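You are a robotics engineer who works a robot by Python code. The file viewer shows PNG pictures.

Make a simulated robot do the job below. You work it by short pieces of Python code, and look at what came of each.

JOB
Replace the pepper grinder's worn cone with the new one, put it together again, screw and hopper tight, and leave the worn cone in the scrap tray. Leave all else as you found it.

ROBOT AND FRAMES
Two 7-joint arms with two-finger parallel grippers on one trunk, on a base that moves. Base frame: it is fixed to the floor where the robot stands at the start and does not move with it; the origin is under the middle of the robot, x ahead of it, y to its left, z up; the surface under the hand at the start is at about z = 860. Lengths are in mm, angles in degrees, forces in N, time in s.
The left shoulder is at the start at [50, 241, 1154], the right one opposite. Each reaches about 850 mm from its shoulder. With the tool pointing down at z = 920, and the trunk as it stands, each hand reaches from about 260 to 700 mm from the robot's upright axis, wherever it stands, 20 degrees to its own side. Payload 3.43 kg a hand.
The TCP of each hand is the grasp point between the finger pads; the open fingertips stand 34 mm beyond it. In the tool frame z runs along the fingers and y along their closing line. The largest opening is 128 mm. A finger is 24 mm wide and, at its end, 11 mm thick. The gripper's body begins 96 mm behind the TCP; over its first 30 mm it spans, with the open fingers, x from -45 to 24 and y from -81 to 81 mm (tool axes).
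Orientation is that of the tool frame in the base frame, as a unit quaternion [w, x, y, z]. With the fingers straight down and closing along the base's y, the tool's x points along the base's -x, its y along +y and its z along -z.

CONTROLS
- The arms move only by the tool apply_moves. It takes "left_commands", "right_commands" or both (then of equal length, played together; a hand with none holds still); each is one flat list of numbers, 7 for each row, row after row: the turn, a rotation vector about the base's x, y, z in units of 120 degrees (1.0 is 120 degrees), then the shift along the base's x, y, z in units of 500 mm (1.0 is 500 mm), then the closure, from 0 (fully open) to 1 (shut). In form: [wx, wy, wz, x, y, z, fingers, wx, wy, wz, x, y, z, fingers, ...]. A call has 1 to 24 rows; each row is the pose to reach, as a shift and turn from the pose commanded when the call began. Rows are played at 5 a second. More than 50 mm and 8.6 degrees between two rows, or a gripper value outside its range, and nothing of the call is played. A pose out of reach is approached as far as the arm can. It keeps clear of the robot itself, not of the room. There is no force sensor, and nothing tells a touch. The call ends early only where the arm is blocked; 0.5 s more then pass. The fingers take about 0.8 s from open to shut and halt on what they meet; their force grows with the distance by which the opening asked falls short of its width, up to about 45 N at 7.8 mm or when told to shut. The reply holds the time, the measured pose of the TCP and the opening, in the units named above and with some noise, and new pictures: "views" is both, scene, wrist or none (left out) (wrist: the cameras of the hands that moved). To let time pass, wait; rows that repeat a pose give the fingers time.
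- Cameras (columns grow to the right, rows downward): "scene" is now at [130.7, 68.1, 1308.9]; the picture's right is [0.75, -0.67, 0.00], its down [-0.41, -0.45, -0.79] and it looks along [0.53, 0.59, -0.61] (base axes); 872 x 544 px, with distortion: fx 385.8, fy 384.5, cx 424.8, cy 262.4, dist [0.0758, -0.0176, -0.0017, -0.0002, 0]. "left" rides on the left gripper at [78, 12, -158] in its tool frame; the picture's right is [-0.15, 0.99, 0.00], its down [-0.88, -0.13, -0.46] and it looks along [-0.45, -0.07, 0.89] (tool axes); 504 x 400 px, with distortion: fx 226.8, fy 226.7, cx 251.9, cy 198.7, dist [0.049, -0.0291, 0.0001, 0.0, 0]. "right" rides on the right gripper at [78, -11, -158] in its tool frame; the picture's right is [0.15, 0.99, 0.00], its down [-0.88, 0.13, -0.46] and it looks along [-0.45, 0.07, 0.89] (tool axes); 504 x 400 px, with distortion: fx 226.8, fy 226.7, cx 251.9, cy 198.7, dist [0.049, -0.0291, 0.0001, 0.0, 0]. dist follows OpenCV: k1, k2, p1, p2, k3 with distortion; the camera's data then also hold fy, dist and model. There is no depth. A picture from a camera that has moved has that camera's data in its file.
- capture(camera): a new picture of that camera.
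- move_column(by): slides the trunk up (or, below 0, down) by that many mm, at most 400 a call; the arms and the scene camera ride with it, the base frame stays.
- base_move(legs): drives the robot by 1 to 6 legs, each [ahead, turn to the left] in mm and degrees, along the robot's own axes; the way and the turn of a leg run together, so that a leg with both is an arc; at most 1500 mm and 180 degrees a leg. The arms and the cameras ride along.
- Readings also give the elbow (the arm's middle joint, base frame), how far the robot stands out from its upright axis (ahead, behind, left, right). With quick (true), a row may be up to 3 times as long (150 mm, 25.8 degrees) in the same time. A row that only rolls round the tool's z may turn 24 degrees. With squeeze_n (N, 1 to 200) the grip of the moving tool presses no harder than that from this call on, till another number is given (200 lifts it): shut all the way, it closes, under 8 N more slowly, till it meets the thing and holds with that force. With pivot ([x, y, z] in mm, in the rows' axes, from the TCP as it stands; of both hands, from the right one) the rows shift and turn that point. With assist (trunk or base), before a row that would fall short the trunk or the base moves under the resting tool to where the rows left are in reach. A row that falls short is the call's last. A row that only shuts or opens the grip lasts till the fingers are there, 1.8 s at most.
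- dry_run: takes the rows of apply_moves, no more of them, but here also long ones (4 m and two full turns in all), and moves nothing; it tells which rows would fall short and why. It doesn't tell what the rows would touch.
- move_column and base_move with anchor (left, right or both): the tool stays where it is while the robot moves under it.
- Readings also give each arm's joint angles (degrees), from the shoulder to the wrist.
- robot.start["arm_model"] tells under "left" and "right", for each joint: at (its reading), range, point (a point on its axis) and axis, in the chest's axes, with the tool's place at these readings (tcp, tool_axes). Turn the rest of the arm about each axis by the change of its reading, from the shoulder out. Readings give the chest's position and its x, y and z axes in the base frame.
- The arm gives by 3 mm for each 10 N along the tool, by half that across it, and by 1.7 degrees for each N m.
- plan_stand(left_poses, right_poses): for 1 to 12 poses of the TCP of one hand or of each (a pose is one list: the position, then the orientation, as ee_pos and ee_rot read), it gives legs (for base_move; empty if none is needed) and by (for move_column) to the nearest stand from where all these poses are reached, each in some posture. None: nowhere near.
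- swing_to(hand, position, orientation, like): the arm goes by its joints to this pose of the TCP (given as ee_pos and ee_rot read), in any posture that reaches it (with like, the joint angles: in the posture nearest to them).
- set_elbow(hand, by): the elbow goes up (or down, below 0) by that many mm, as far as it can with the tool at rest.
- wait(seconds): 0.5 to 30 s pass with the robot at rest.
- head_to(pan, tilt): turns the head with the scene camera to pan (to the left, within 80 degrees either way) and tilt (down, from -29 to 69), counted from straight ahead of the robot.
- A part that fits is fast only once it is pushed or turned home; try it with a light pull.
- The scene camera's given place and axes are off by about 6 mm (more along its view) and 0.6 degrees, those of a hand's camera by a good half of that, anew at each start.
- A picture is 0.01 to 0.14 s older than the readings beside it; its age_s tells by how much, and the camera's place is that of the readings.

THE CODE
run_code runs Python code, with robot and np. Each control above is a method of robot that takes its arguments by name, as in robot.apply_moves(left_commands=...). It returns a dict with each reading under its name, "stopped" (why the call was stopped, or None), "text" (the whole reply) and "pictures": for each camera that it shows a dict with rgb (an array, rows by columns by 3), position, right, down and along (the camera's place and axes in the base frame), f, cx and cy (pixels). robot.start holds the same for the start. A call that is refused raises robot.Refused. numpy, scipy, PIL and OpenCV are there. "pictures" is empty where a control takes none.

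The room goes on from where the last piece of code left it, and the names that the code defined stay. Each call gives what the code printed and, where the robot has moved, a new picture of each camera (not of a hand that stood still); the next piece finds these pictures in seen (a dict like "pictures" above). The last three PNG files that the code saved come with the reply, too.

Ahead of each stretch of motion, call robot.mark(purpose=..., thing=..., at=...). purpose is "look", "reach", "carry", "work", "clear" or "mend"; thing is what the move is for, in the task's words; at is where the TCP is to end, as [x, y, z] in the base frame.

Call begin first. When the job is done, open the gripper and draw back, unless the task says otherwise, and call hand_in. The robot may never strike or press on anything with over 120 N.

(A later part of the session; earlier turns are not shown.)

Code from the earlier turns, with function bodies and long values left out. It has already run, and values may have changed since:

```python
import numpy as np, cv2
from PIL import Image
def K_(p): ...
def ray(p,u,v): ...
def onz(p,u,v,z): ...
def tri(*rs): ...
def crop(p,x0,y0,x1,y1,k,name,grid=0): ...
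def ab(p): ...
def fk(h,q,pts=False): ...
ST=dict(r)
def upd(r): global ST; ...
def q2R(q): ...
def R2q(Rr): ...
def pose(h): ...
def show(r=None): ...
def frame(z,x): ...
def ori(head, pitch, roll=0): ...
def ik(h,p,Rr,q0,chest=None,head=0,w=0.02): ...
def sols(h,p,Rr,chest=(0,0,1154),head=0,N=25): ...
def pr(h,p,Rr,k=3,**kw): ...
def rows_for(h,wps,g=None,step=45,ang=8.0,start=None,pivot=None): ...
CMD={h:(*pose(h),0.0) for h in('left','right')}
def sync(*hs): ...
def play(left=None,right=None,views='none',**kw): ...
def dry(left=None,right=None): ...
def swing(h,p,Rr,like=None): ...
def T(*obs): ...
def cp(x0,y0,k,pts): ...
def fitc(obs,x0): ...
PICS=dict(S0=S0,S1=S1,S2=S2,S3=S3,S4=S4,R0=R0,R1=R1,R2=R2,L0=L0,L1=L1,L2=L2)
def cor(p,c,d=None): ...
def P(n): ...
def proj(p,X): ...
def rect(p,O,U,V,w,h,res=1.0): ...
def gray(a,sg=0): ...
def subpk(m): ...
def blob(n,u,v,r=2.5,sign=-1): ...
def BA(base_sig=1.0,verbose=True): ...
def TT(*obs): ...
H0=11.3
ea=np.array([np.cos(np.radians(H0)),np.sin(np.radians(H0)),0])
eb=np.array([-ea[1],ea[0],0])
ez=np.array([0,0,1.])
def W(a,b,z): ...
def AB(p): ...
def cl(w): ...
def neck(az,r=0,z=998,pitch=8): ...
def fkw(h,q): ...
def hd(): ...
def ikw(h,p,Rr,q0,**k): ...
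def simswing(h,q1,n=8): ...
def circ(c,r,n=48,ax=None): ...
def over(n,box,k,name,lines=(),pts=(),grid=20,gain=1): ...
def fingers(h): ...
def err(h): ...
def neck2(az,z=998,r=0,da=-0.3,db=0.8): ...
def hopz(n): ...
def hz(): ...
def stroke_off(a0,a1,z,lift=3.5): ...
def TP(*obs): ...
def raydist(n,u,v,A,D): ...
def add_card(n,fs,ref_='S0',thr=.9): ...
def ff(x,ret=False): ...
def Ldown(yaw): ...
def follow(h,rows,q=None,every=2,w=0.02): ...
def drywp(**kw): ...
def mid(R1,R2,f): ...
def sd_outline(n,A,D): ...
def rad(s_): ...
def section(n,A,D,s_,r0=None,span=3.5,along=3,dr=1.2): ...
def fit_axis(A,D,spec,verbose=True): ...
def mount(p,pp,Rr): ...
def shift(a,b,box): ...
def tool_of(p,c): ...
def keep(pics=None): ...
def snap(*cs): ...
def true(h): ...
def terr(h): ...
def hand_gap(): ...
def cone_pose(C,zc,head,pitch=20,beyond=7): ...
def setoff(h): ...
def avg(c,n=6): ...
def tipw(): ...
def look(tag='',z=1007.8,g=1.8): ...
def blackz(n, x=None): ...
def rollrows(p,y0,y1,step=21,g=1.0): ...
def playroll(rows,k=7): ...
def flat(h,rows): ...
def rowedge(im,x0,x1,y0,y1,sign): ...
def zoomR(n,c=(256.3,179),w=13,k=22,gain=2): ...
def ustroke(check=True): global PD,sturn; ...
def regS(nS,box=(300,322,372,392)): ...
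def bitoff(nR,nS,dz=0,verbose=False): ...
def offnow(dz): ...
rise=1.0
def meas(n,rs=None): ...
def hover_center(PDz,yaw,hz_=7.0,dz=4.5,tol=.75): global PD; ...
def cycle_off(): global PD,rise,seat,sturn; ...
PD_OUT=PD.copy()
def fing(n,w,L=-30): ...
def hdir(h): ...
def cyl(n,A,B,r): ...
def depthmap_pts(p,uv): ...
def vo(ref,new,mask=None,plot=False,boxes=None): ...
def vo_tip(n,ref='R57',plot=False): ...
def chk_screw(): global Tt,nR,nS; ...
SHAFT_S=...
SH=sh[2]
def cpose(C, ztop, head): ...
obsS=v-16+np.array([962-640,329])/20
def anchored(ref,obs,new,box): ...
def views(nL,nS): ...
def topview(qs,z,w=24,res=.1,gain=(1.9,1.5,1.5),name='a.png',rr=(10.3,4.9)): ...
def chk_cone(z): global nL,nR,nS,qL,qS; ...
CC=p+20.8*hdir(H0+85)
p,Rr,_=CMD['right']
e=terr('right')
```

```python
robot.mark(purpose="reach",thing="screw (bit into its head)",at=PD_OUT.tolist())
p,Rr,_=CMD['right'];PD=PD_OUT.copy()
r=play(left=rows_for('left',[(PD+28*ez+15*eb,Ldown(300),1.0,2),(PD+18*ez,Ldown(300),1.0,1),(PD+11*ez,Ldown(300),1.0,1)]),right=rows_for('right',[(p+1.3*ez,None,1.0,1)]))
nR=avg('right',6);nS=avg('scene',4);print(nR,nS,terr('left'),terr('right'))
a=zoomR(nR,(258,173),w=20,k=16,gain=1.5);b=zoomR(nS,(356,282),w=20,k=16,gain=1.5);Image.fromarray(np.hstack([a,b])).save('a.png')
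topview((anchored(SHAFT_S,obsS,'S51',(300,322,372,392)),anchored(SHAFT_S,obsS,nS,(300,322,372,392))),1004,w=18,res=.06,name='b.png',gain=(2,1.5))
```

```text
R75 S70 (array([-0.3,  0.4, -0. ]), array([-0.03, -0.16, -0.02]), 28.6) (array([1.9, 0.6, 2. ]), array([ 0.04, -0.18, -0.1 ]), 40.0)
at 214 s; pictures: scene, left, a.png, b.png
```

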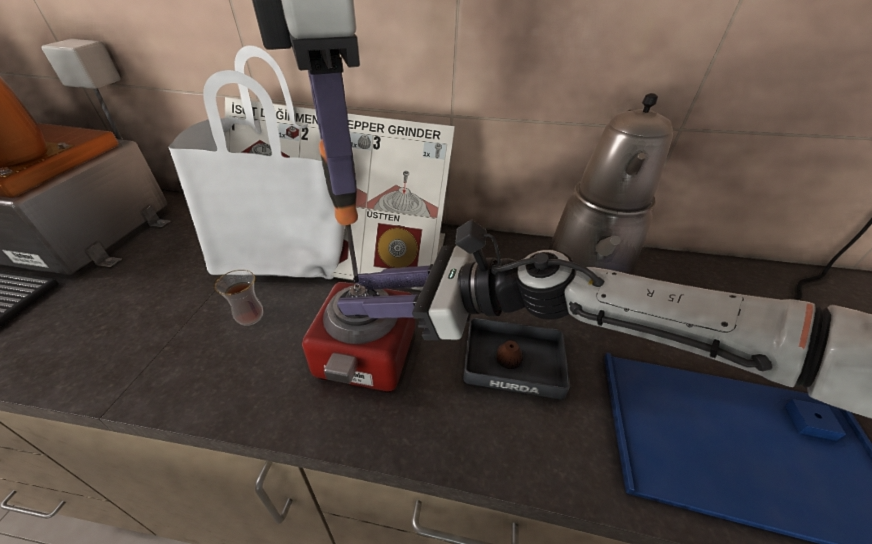

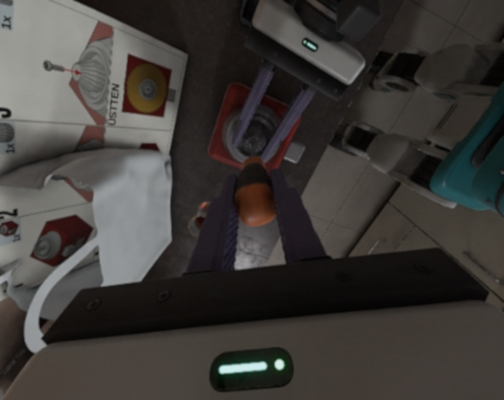

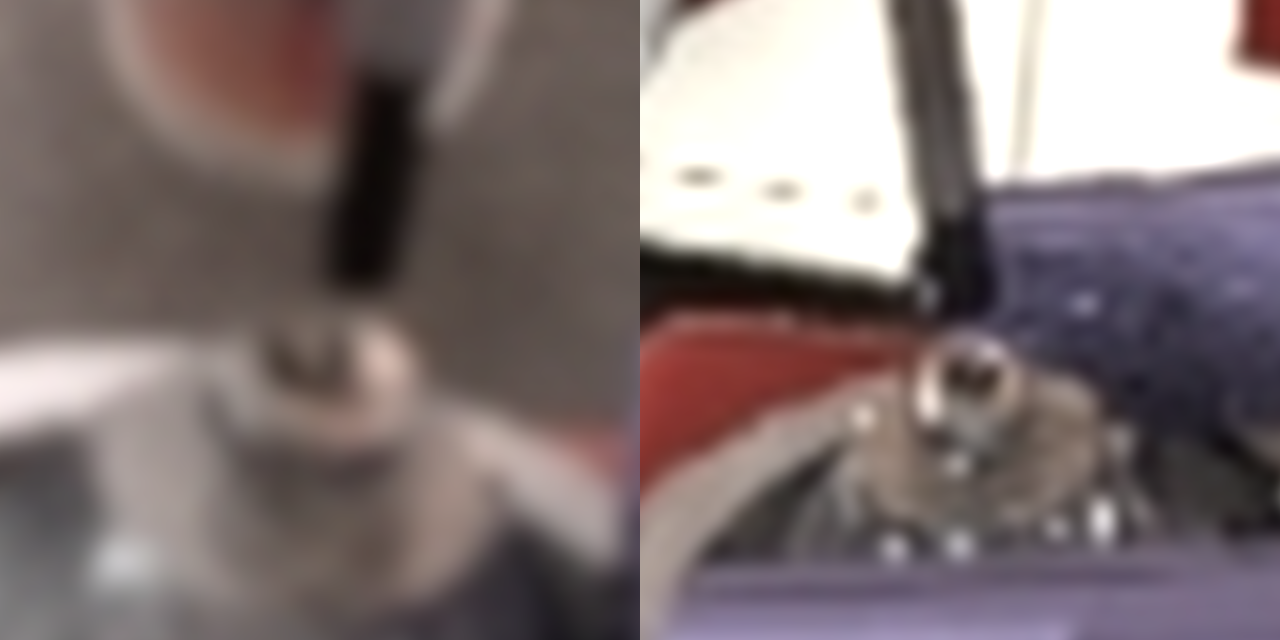

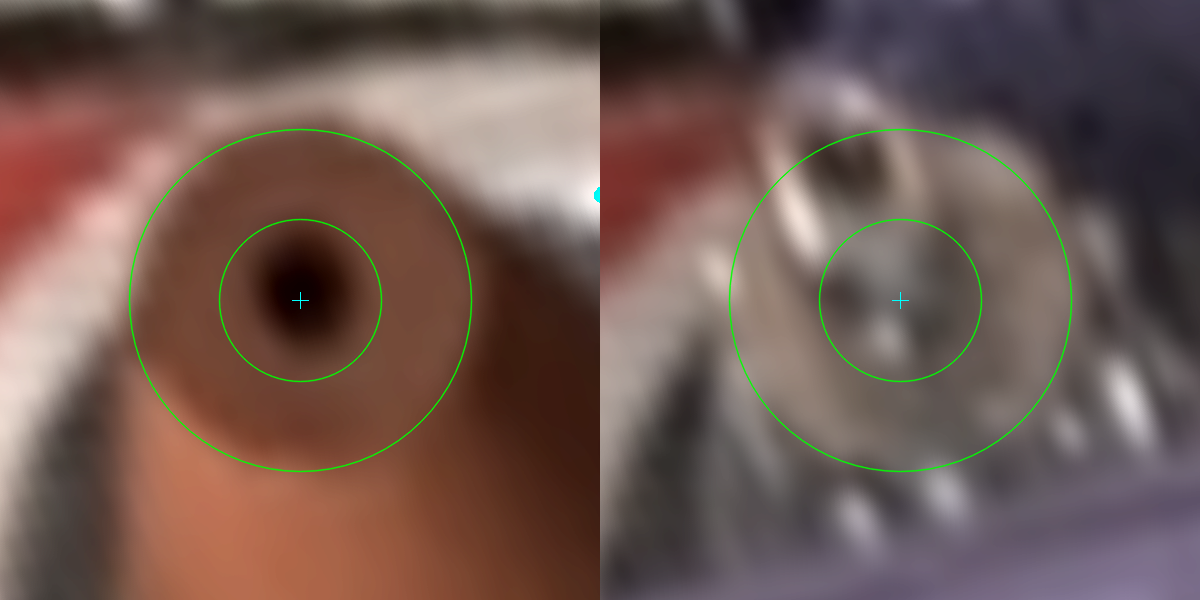

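```python
# anchor the right camera on the screw head as it sees it now; the seated bit reads zero by construction
AXs=W(0.3-0.95,0.9-1.2,1009.7)
p=P(nR);d=np.array([257.8,177.0])-proj(p,AXs)[0];print(d)
PICS['Rnew']=dict(PICS[nR]);PICS['Rnew']['cx']+=d[0];PICS['Rnew']['cy']+=d[1];RREF='Rnew';BO0=np.array([-0.95,-1.2])
def meas(n,rs=None):
    rs=rise if rs is None else rs;im=PICS[n]['rgb'];sx=.17*rs+.7
    return dict(bit=round(190.85-rowedge(im,256.5+sx,259+sx,152,173-rs,-1),2))
print(bitoff(nR,nS,11,True),meas(nR,3.3))
rise=3.3
o=bitoff(nR,nS,11);PD=PD-0.85*(o[0]*ea+o[1]*eb)
r=play(left=rollrows(PD+11*ez,300,244,19)+[(PD+8.5*ez,Ldown(244),1.0)])
print(hover_center(PD,244,8.5));k_=look(z=1011,g=1.4)
```

```text
[ 2.75 -2.03]
Rx [[4.28, 0.15, 1.95], [4.29, 0.05, 1.95]] [-0.12 -0.45]
Sx [[11.24, 1.55, 2.95], [11.56, 1.65, 3.05], [12.09, 1.65, 2.95]] [-0.12 -0.45]
[ 0.69 -0.75] {'bit': 25.98}
  hover [0.21 0.79] {'bit': 32.34}
True
at 215 s; pictures: scene, left, a.png
```

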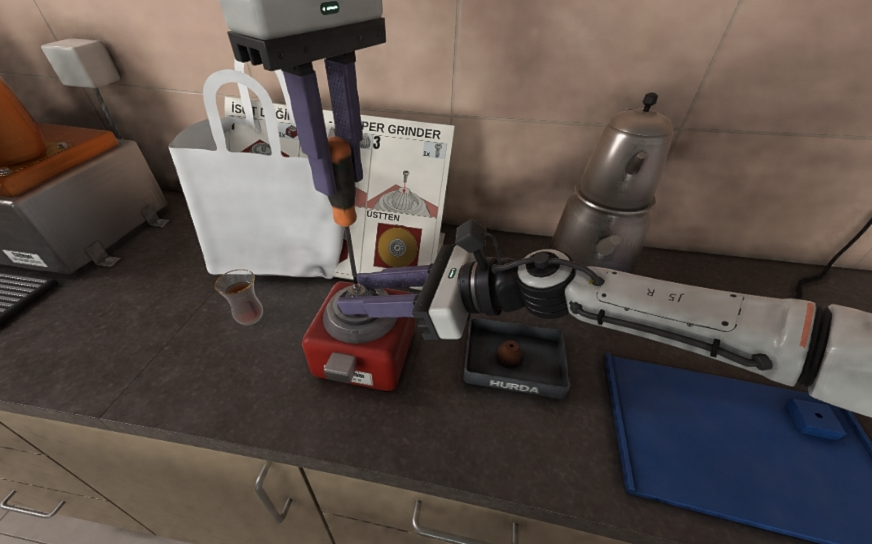

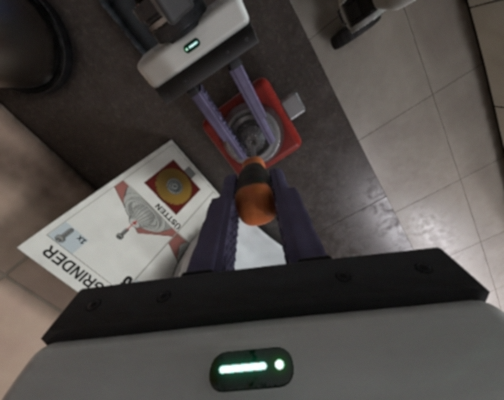

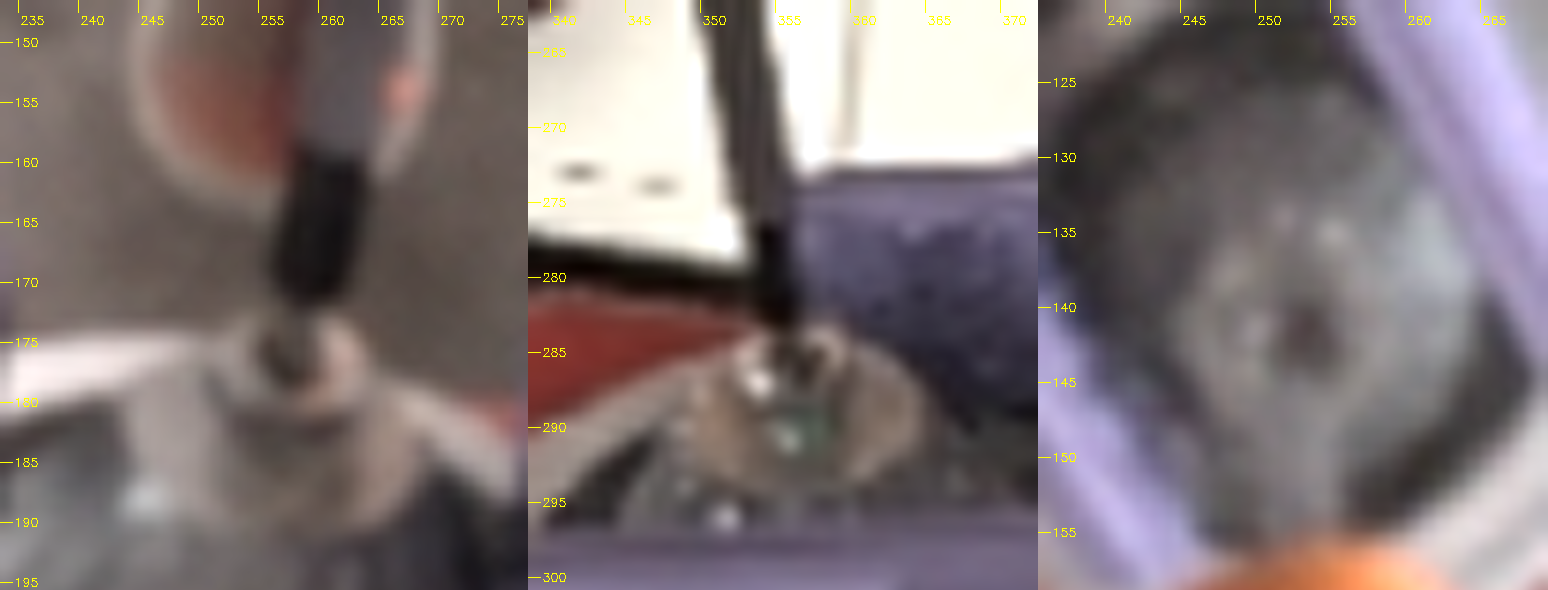

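```python
r=play(left=rows_for('left',[(PD+6*ez,Ldown(244),1.0,1),(PD-.5*ez,Ldown(244),1.0,3)]));PD=PD-.5*ez
print(offnow(rise),terr('left'));k_=look(z=1011,g=1.4)
```

```text
(array([-0.24, -0.31]), {'bit': 26.28}) (array([0.6, 0.1, 4.8]), array([-0.19, -0.09,  0.22]), 28.6)
at 216 s; pictures: scene, left, a.png
```

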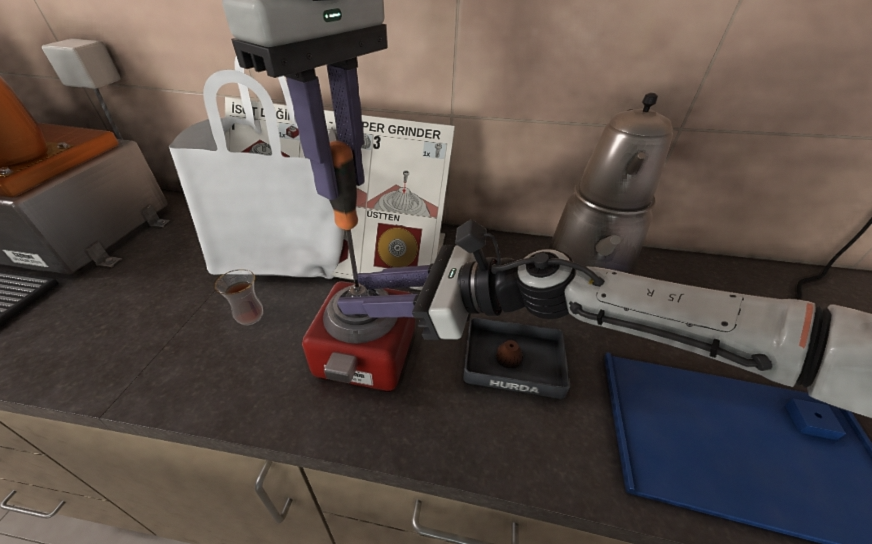

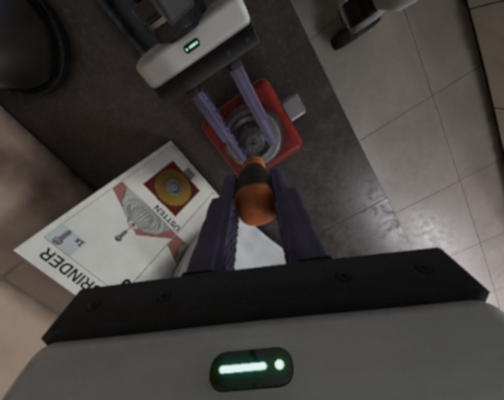

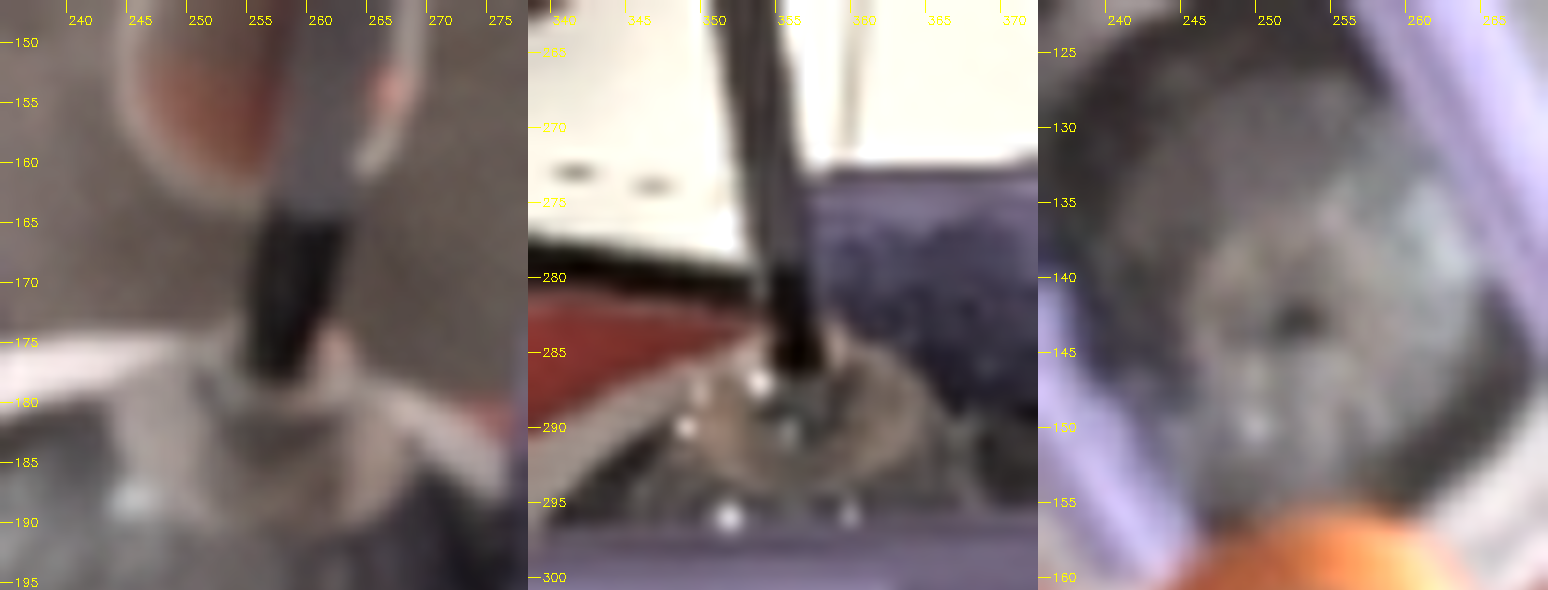

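```python
robot.mark(purpose="work",thing="screw (drive it in)",at=PD.tolist())
r=play(left=rollrows(PD,244,199,9))
print(offnow(rise),terr('left'));k_=look(z=1011,g=1.4)
```

```text
(array([-0.52, -0.45]), {'bit': 25.12}) (array([-0.3,  0.3,  3.9]), array([-0.16, -0.12, -0.09]), 28.6)
at 218 s; pictures: scene, left, a.png
```

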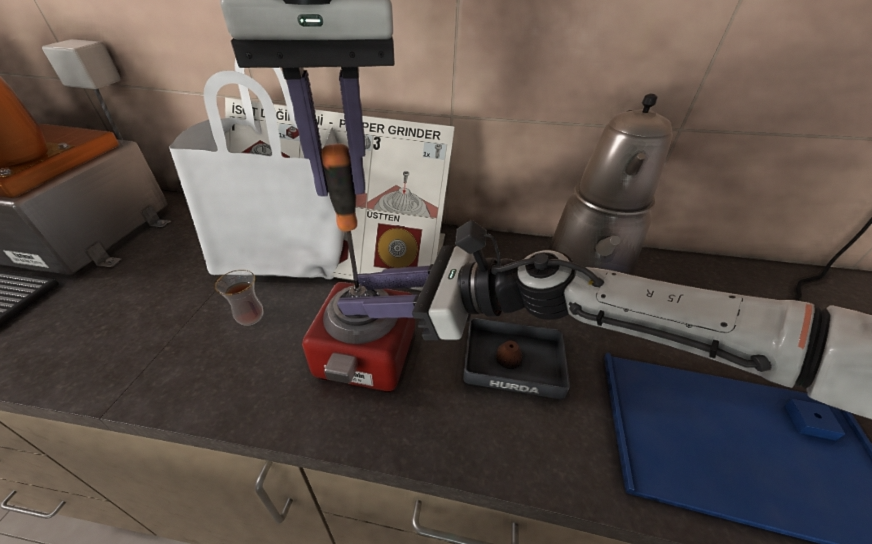

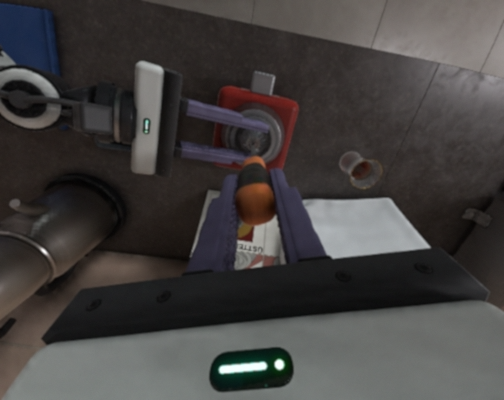

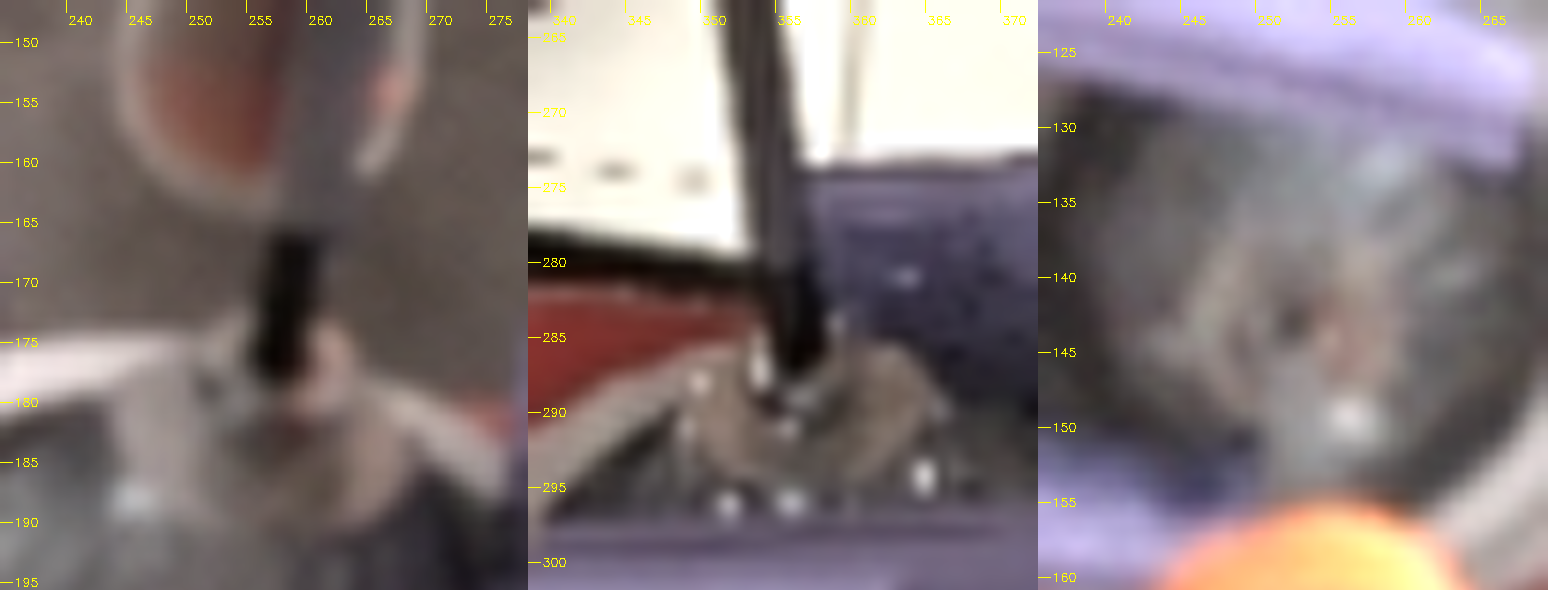

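```python
r=play(left=rollrows(PD,199,-20,20));tturn=240
print(offnow(rise),terr('left'),ST['left_joint angles']);k_=look(z=1011,g=1.4)
```

```text
(array([-0.21, -0.41]), {'bit': 24.32}) (array([-0.2,  1.4,  2.8]), array([-0.05, -0.03,  0.11]), 28.6) [112.5, 29.6, -87.5, 73.4, 105.6, -108.2, -152.9]
at 220 s; pictures: scene, left, a.png
```

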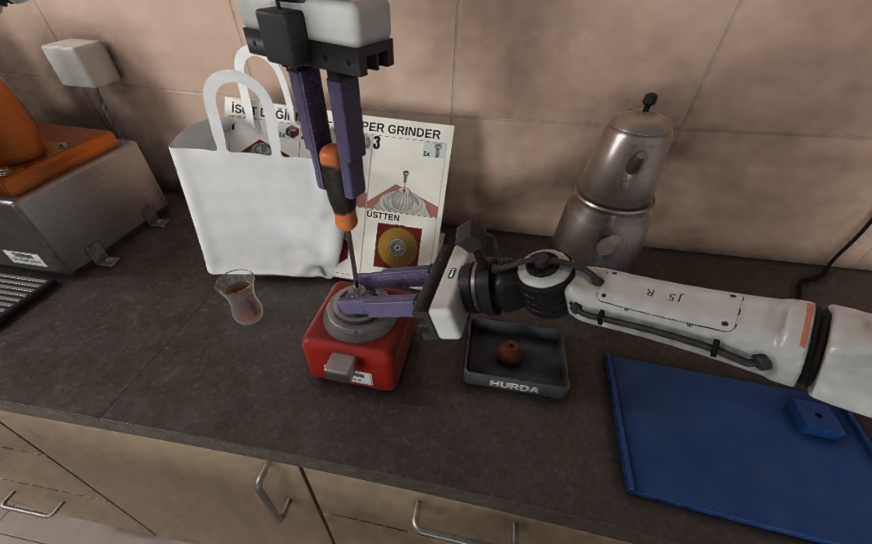

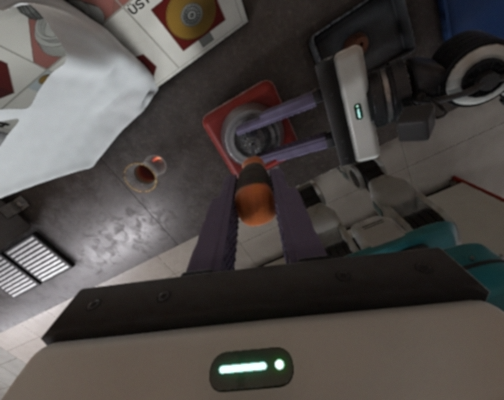

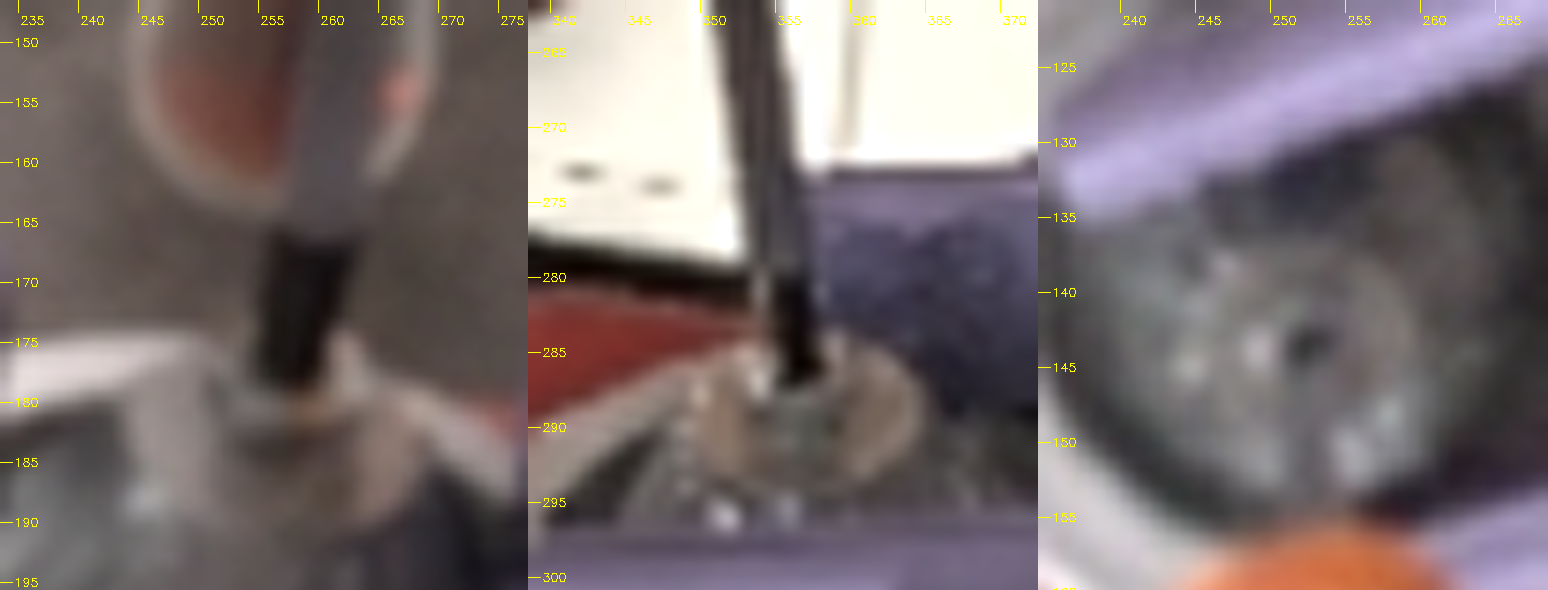

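```python
seat=24.32;rise=2.7;yaw=-20;PD=PD-0.8*ez
def reseat(back=275):
    global PD,yaw
    y0=yaw;y1=yaw+back
    play(left=rows_for('left',[(PD+9.3*ez,None,1.0,2)])+rollrows(PD+9.3*ez,y0,y1,23.1));yaw=y1
    if not hover_center(PD,yaw,9.3): return 'not centred'
    play(left=rows_for('left',[(PD+6.5*ez,Ldown(yaw),1.0,1),(PD,Ldown(yaw),1.0,2)]))
    o,m=offnow(rise);print('  seated',o,m,terr('left')[0])
    return 'not seated' if m['bit']>seat+2.2 else 'ok'
def turn_to(y1,step=21):
    global PD,yaw,seat,rise,tturn
    play(left=rollrows(PD,yaw,y1,step));tturn+=yaw-y1;yaw=y1
    o,m=offnow(rise);e=terr('left');print('  turned',tturn,o,m,e[0],'lag',e[1],'R',terr('right')[1],'t',ST['t'])
    d=seat-m['bit'];seat=m['bit'];rise-=d/1.1;PD=PD-np.clip(d,0,.8)/1.1*ez
    return d,e[1][2]
for y_end in (0,5,10):
    res=reseat();print(res)
    if res!='ok':break
    tturn-=5;d,lag=turn_to(y_end)
    if d<.25 or lag>.6:break
k_=look(z=1009,g=1.4);print(ST['left_joint angles'])
```

```text
hover [ 0.77 -0.05] {'bit': 31.85}
  seated [-0.31 -0.12] {'bit': 24.31} [ 1.8 -0.2  4. ]
ok
  turned 490 [-0.3  -0.34] {'bit': 23.62} [ 0.4 -0.1  3. ] lag [ 0.16 -0.36 -0.  ] R [ 0.12 -0.21 -0.15] t 227.4
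  hover [-0.24 -0.87] {'bit': 30.27}
  seated [-0.28 -0.22] {'bit': 23.82} [0.5 0.2 3. ]
ok
  turned 755 [-0.14 -0.04] {'bit': 23.14} [ 0.2 -0.1  3.6] lag [-0.19 -0.15  0.04] R [ 0.15 -0.21 -0.14] t 234.7
  hover [-0.76  1.33] {'bit': 29.61}
  hover [-1.04  0.3 ] {'bit': 30.14}
  seated [-0.58 -0.47] {'bit': 23.1} [-0.3  0.5  3.6]
ok
  turned 1020 [-0.38 -0.49] {'bit': 22.31} [-0.8  0.5  2.6] lag [ 0.14 -0.08  0.14] R [ 0.16 -0.22 -0.15] t 242.5
[114.0, 29.5, -90.7, 73.6, 107.3, -106.4, -123.2]
at 242 s; pictures: scene, left, a.png
```

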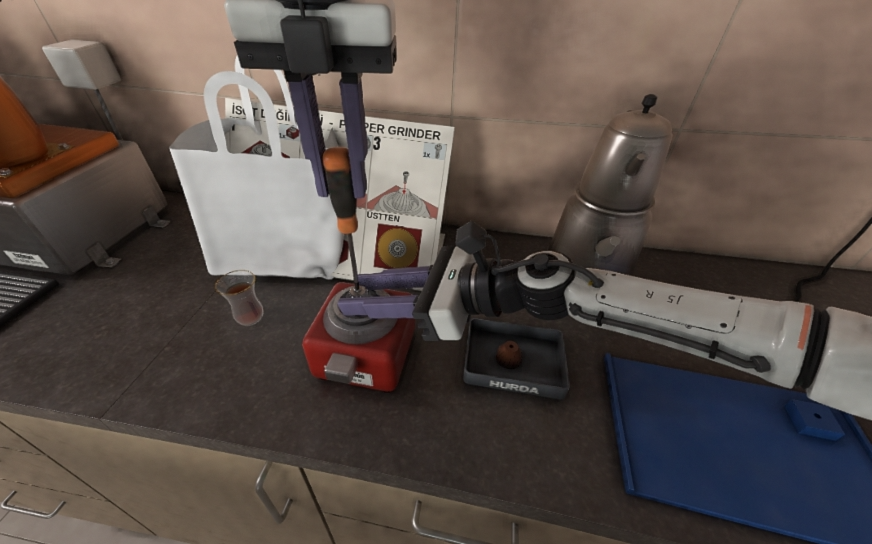

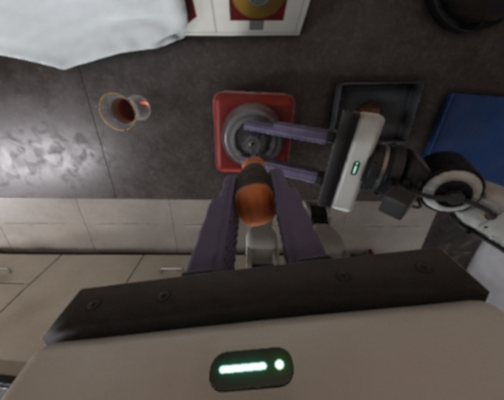

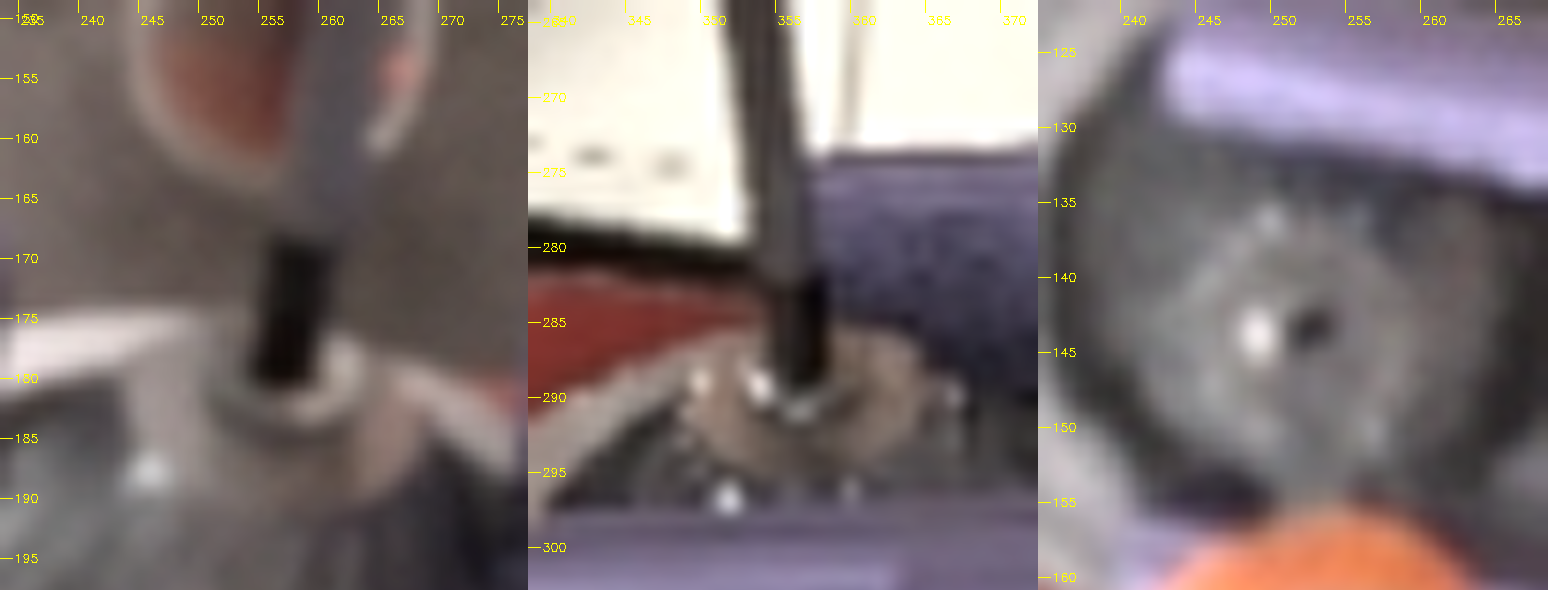

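```python
PD=PD-1.0*ez
def reseat(back=275,lift=10.3):
    global PD,yaw
    y0=yaw;y1=yaw+back
    play(left=rows_for('left',[(PD+lift*ez,None,1.0,2)])+rollrows(PD+lift*ez,y0,y1,23.1));yaw=y1
    if not hover_center(PD,yaw,lift): return 'not centred'
    play(left=rows_for('left',[(PD+(lift-2.8)*ez,Ldown(yaw),1.0,1),(PD,Ldown(yaw),1.0,2)]))
    o,m=offnow(rise);print('  seated',o,m,terr('left')[0])
    return 'not seated' if m['bit']>seat+2.2 else 'ok'
res=reseat();print(res);tturn-=5
if res=='ok':
    for y in (150,105,60,15):
        d,lag=turn_to(y,21 if y==150 else 15)
        if lag>.55 or d<-1:break
k_=look(z=1008,g=1.4)
```

```text
hover [ 0.85 -0.35] {'bit': 25.73}
  seated [-0.48 -0.2 ] {'bit': 22.4} [0.1 0.4 4.2]
ok
  turned 1150 [-0.29 -0.56] {'bit': 22.09} [-0.3  0.1  4.4] lag [0.02 0.07 0.07] R [ 0.34 -0.19 -0.17] t 248.8
  turned 1195 [-0.6  -0.59] {'bit': 21.85} [-0.8  0.2  5.3] lag [-0.1   0.07 -0.05] R [ 0.34 -0.18 -0.17] t 249.8
  turned 1240 [-0.51 -0.66] {'bit': 21.89} [-0.1  1.4  4.6] lag [ 0.1  -0.05  0.18] R [ 0.34 -0.18 -0.17] t 250.7
  turned 1285 [-0.69 -0.53] {'bit': 21.72} [-1.1 -0.2  5.5] lag [-0.   -0.02  0.11] R [ 0.34 -0.18 -0.17] t 251.8
at 252 s; pictures: scene, left, a.png
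```

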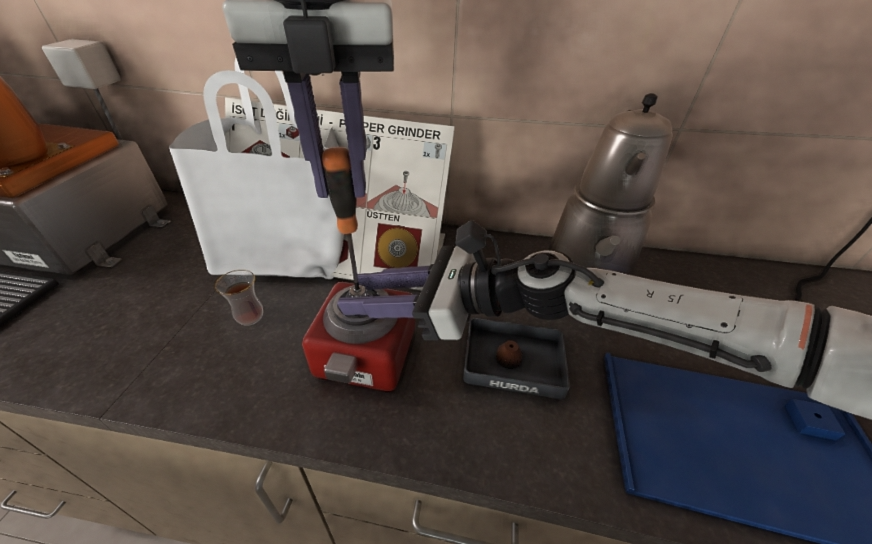

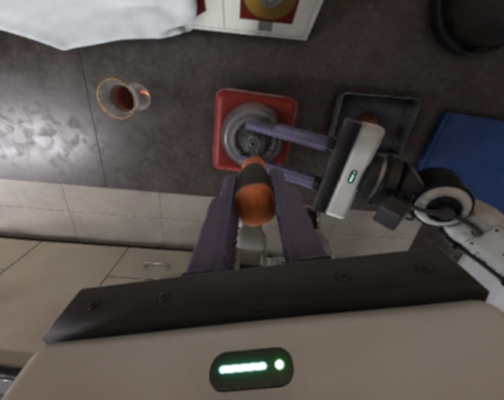

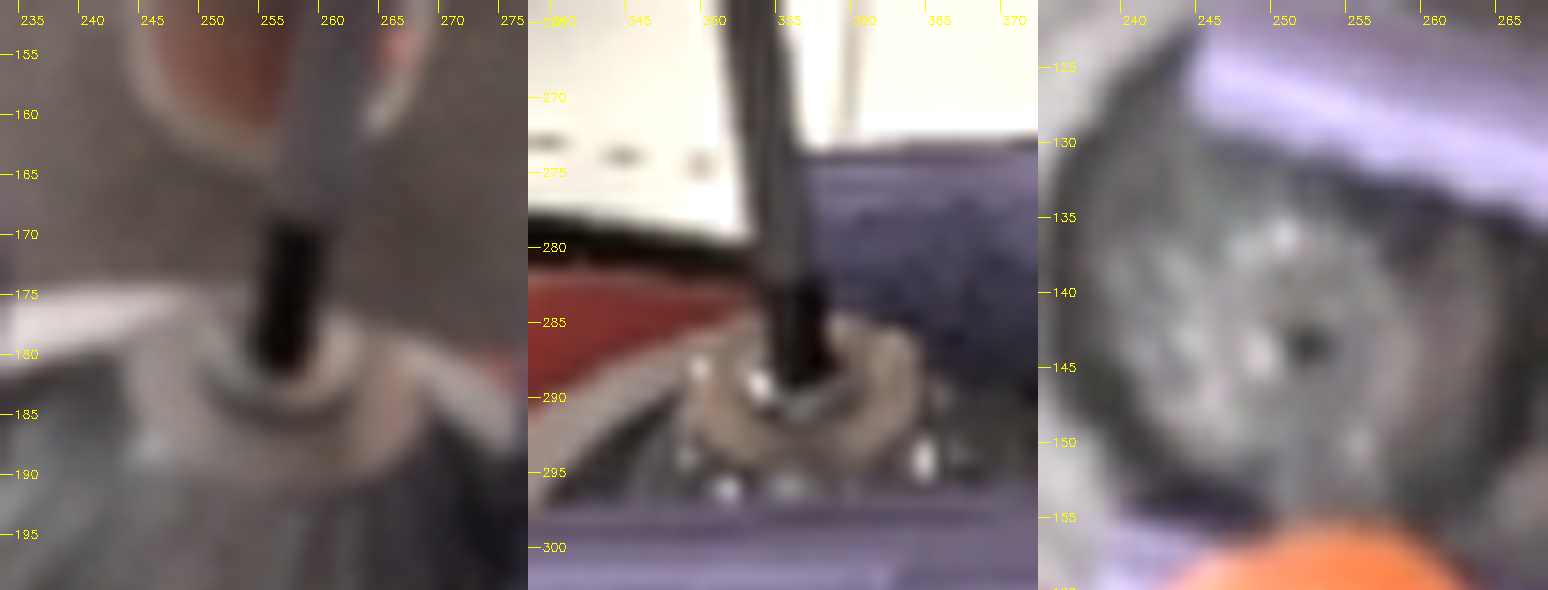

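```python
res=reseat();print(res);tturn-=5
if res=='ok':
    for y in range(250,0,-30):
        d,lag=turn_to(y,15)
        if lag>.5 or d<-1:break
k_=look(z=1008,g=1.4);print(yaw)
```

```text
hover [0.89 0.34] {'bit': 25.74}
  seated [-0.44 -0.3 ] {'bit': 21.78} [0.3 2.5 4.8]
ok
  turned 1320 [-0.28 -0.22] {'bit': 21.75} [0.7 2.3 4.1] lag [-0.06 -0.21  0.13] R [ 0.34 -0.18 -0.15] t 256.9
  turned 1350 [0.39 0.1 ] {'bit': 21.38} [0.2 0.3 4.8] lag [-0.24 -0.04  0.23] R [ 0.34 -0.18 -0.15] t 257.6
  turned 1380 [-0.46 -0.42] {'bit': 21.32} [-0.3  0.9  4.4] lag [ 0.04 -0.12  0.21] R [ 0.34 -0.19 -0.17] t 258.3
  turned 1410 [-0.24 -0.31] {'bit': 21.38} [-0.2  1.   3. ] lag [ 0.   -0.12  0.26] R [ 0.34 -0.19 -0.17] t 259.0
  turned 1440 [-0.12 -0.48] {'bit': 21.05} [-1.3 -0.5  4.2] lag [ 0.07 -0.2   0.41] R [ 0.35 -0.14 -0.17] t 259.7
  turned 1470 [-0.54 -0.57] {'bit': 21.18} [-0.6  1.2  5.1] lag [ 0.1  -0.3   0.68] R [ 0.35 -0.14 -0.18] t 260.4
100
at 260 s; pictures: scene, left, a.png
```

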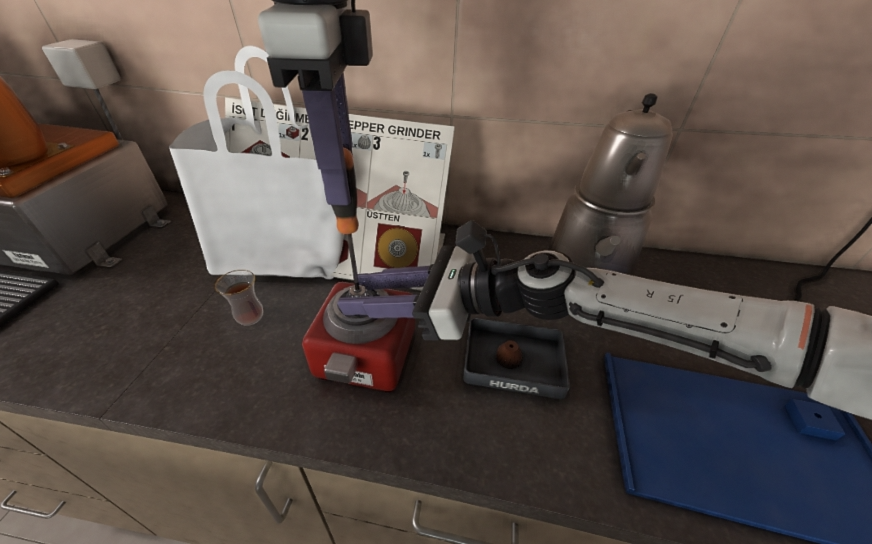

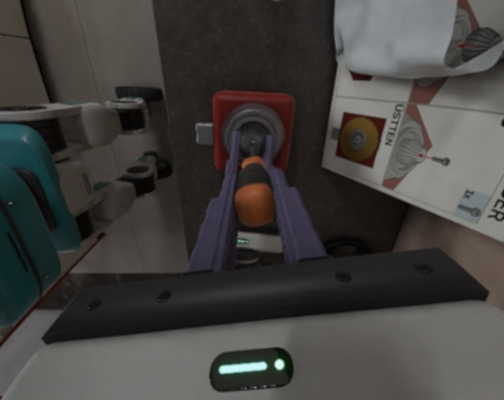

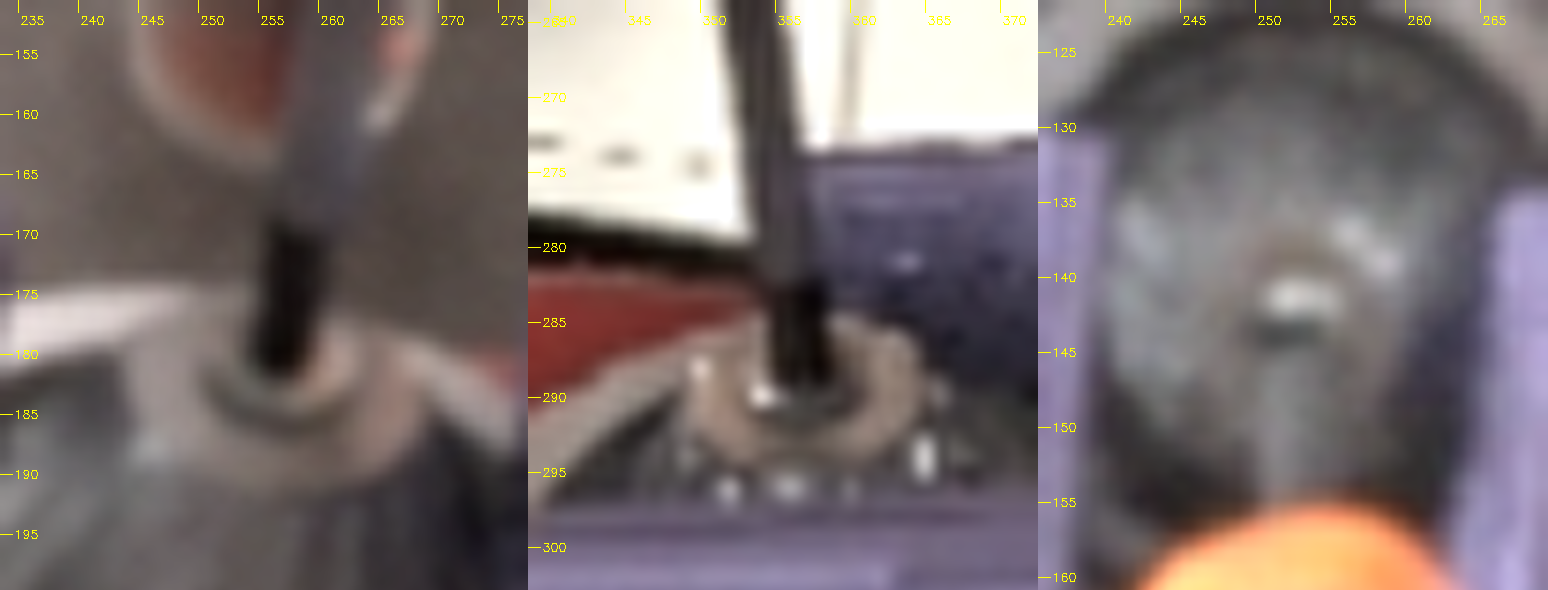

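```python
k0=snap('left');prev=.68
for i in range(5):
    d,lag=turn_to(yaw-12,6)
    if lag>1.5 or d<-.8 or lag<prev-.15:break
    prev=lag
k_=look(z=1008,g=1.4);print(yaw,ST['left_gripper_width'])
Image.fromarray(np.hstack([zoomR(n,(255,192),w=40,k=7,gain=2) for n in(k0['L'],k_['L'])])).save('b.png')
```

```text
turned 1482 [-0.4  -0.61] {'bit': 21.29} [-1.6  1.4  5. ] lag [ 0.14 -0.09  0.7 ] R [ 0.35 -0.14 -0.2 ] t 261.1
  turned 1494 [-0.3  -0.34] {'bit': 21.39} [-1.9  0.6  3.5] lag [ 0.1  -0.21  0.84] R [ 0.35 -0.14 -0.23] t 261.8
  turned 1506 [-0.38 -0.49] {'bit': 21.2} [-0.9 -0.4  5.3] lag [ 0.16 -0.23  1.3 ] R [ 0.24 -0.12 -0.34] t 262.6
  turned 1518 [-0.46 -0.42] {'bit': 21.18} [0.2 1.1 4.9] lag [ 0.02 -0.16  1.2 ] R [ 0.24 -0.11 -0.39] t 263.5
  turned 1530 [ 0.24 -0.19] {'bit': 21.13} [-1.2  1.   4.9] lag [ 0.15 -0.11  1.59] R [ 0.23 -0.12 -0.44] t 264.3
40 28.6
at 264 s; pictures: scene, left, a.png, b.png
```

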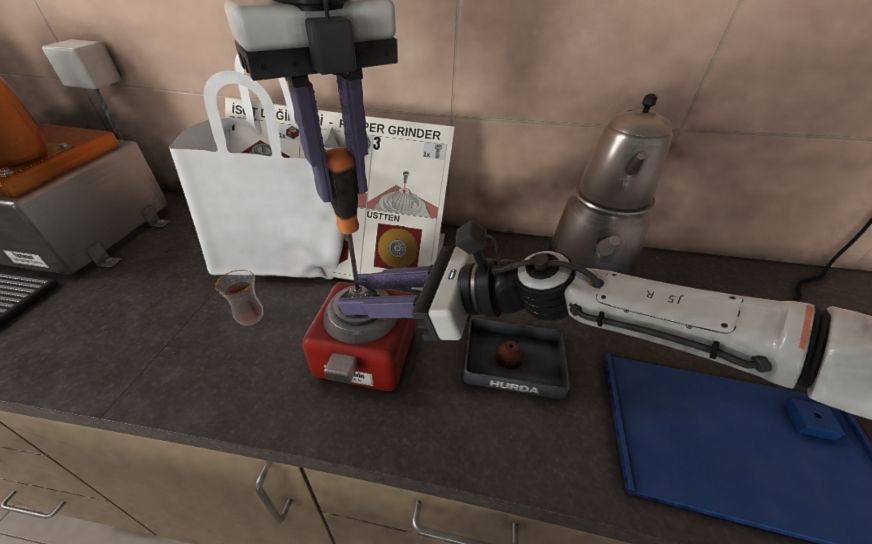

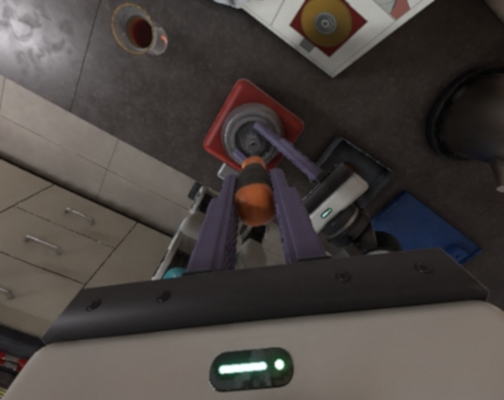

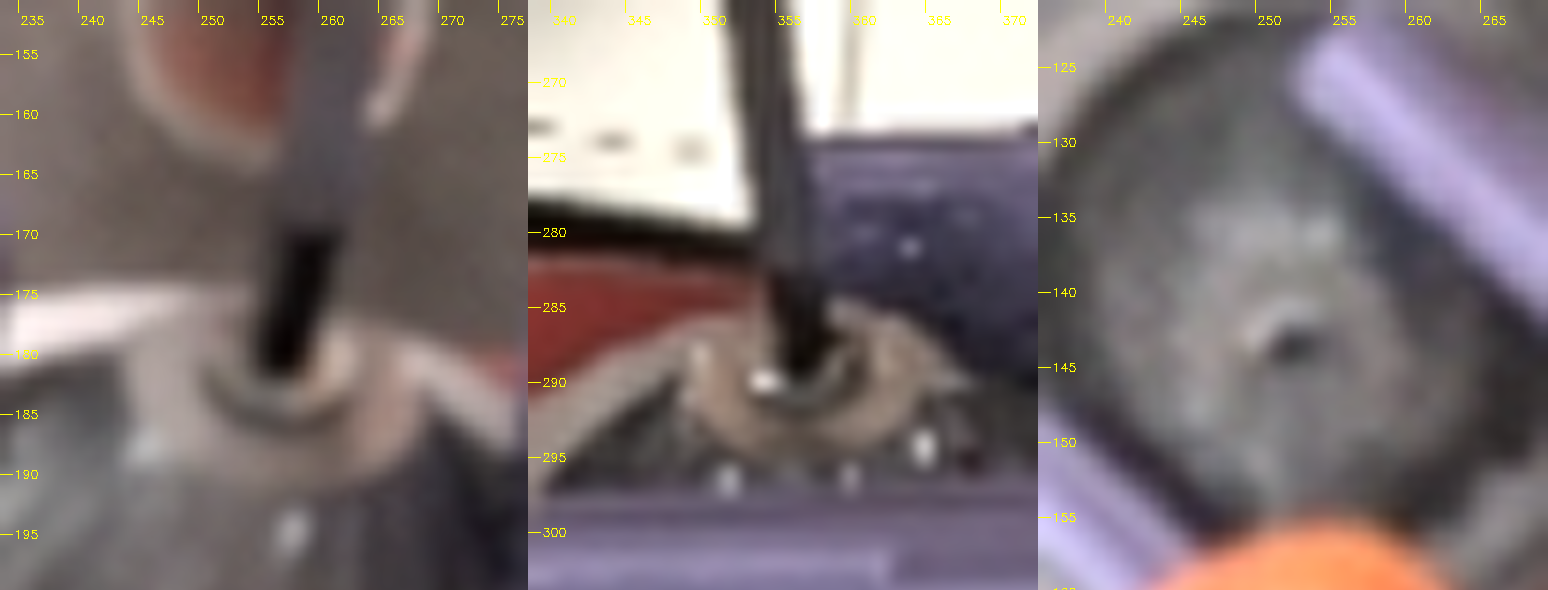

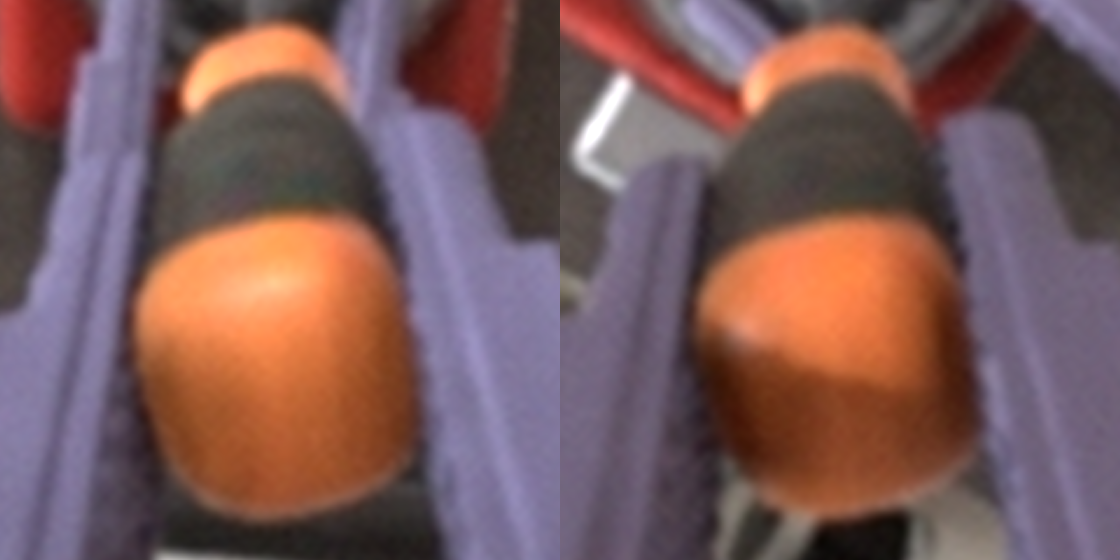

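```python
print(yaw,PD,CMD)
show()
```

```text
40 [ 474.09  599.41 1187.29] {'left': (array([ 474.09,  599.41, 1187.33]), Rotation.from_matrix(array([[ 0.63,  0.78,  0.  ],
                            [ 0.78, -0.63,  0.  ],
                            [ 0.  ,  0.  , -1.  ]])), 1.0), 'right': (array([ 475.51,  579.44, 1003.6 ]), Rotation.from_matrix(array([[-0.04,  0.99, -0.1 ],
                            [ 0.34,  0.11,  0.93],
                            [ 0.94,  0.  , -0.34]])), 1.0)}
t 264.3 stopped None
left [474.4, 599.2, 1192.0] z [ 0.    0.01 -1.  ] x [0.6  0.8  0.01] w 28.6 q [115.7, 29.6, -93.7, 73.9, 109.1, -104.8, -92.2] elb [227.5, 751.5, 1345.6]
right [475.0, 580.7, 1004.2] z [-0.1   0.94 -0.34] x [-0.04  0.34  0.94] w 40.0 q [79.3, 15.8, -100.5, 77.4, -23.2, 20.8, -80.8] elb [402.9, 85.5, 1166.8]
base [2.9, 318.0, 11.3] out [604.0, 280.0, 441.0, 373.0] chest [2.5, 320.3, 1225.5] [-396.0, 5.0]
at 264 s; pictures: none, as the robot has not moved
```

```python
print(terr('left'),terr('right'))
k=look();print(k)
Image.fromarray(P(k['S'])['rgb']).save('s.png')
Image.fromarray(np.hstack([P(k['L'])['rgb'],P(k['R'])['rgb']])).save('b.png')
```

```text
(array([-1.2,  1. ,  4.9]), array([ 0.15, -0.11,  1.59]), 28.6) (array([1.7, 1.4, 2.5]), array([ 0.23, -0.12, -0.44]), 40.0)
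{'S': 'S112', 'L': 'L49', 'R': 'R117'}
at 264 s; pictures: a.png, s.png, b.png
```

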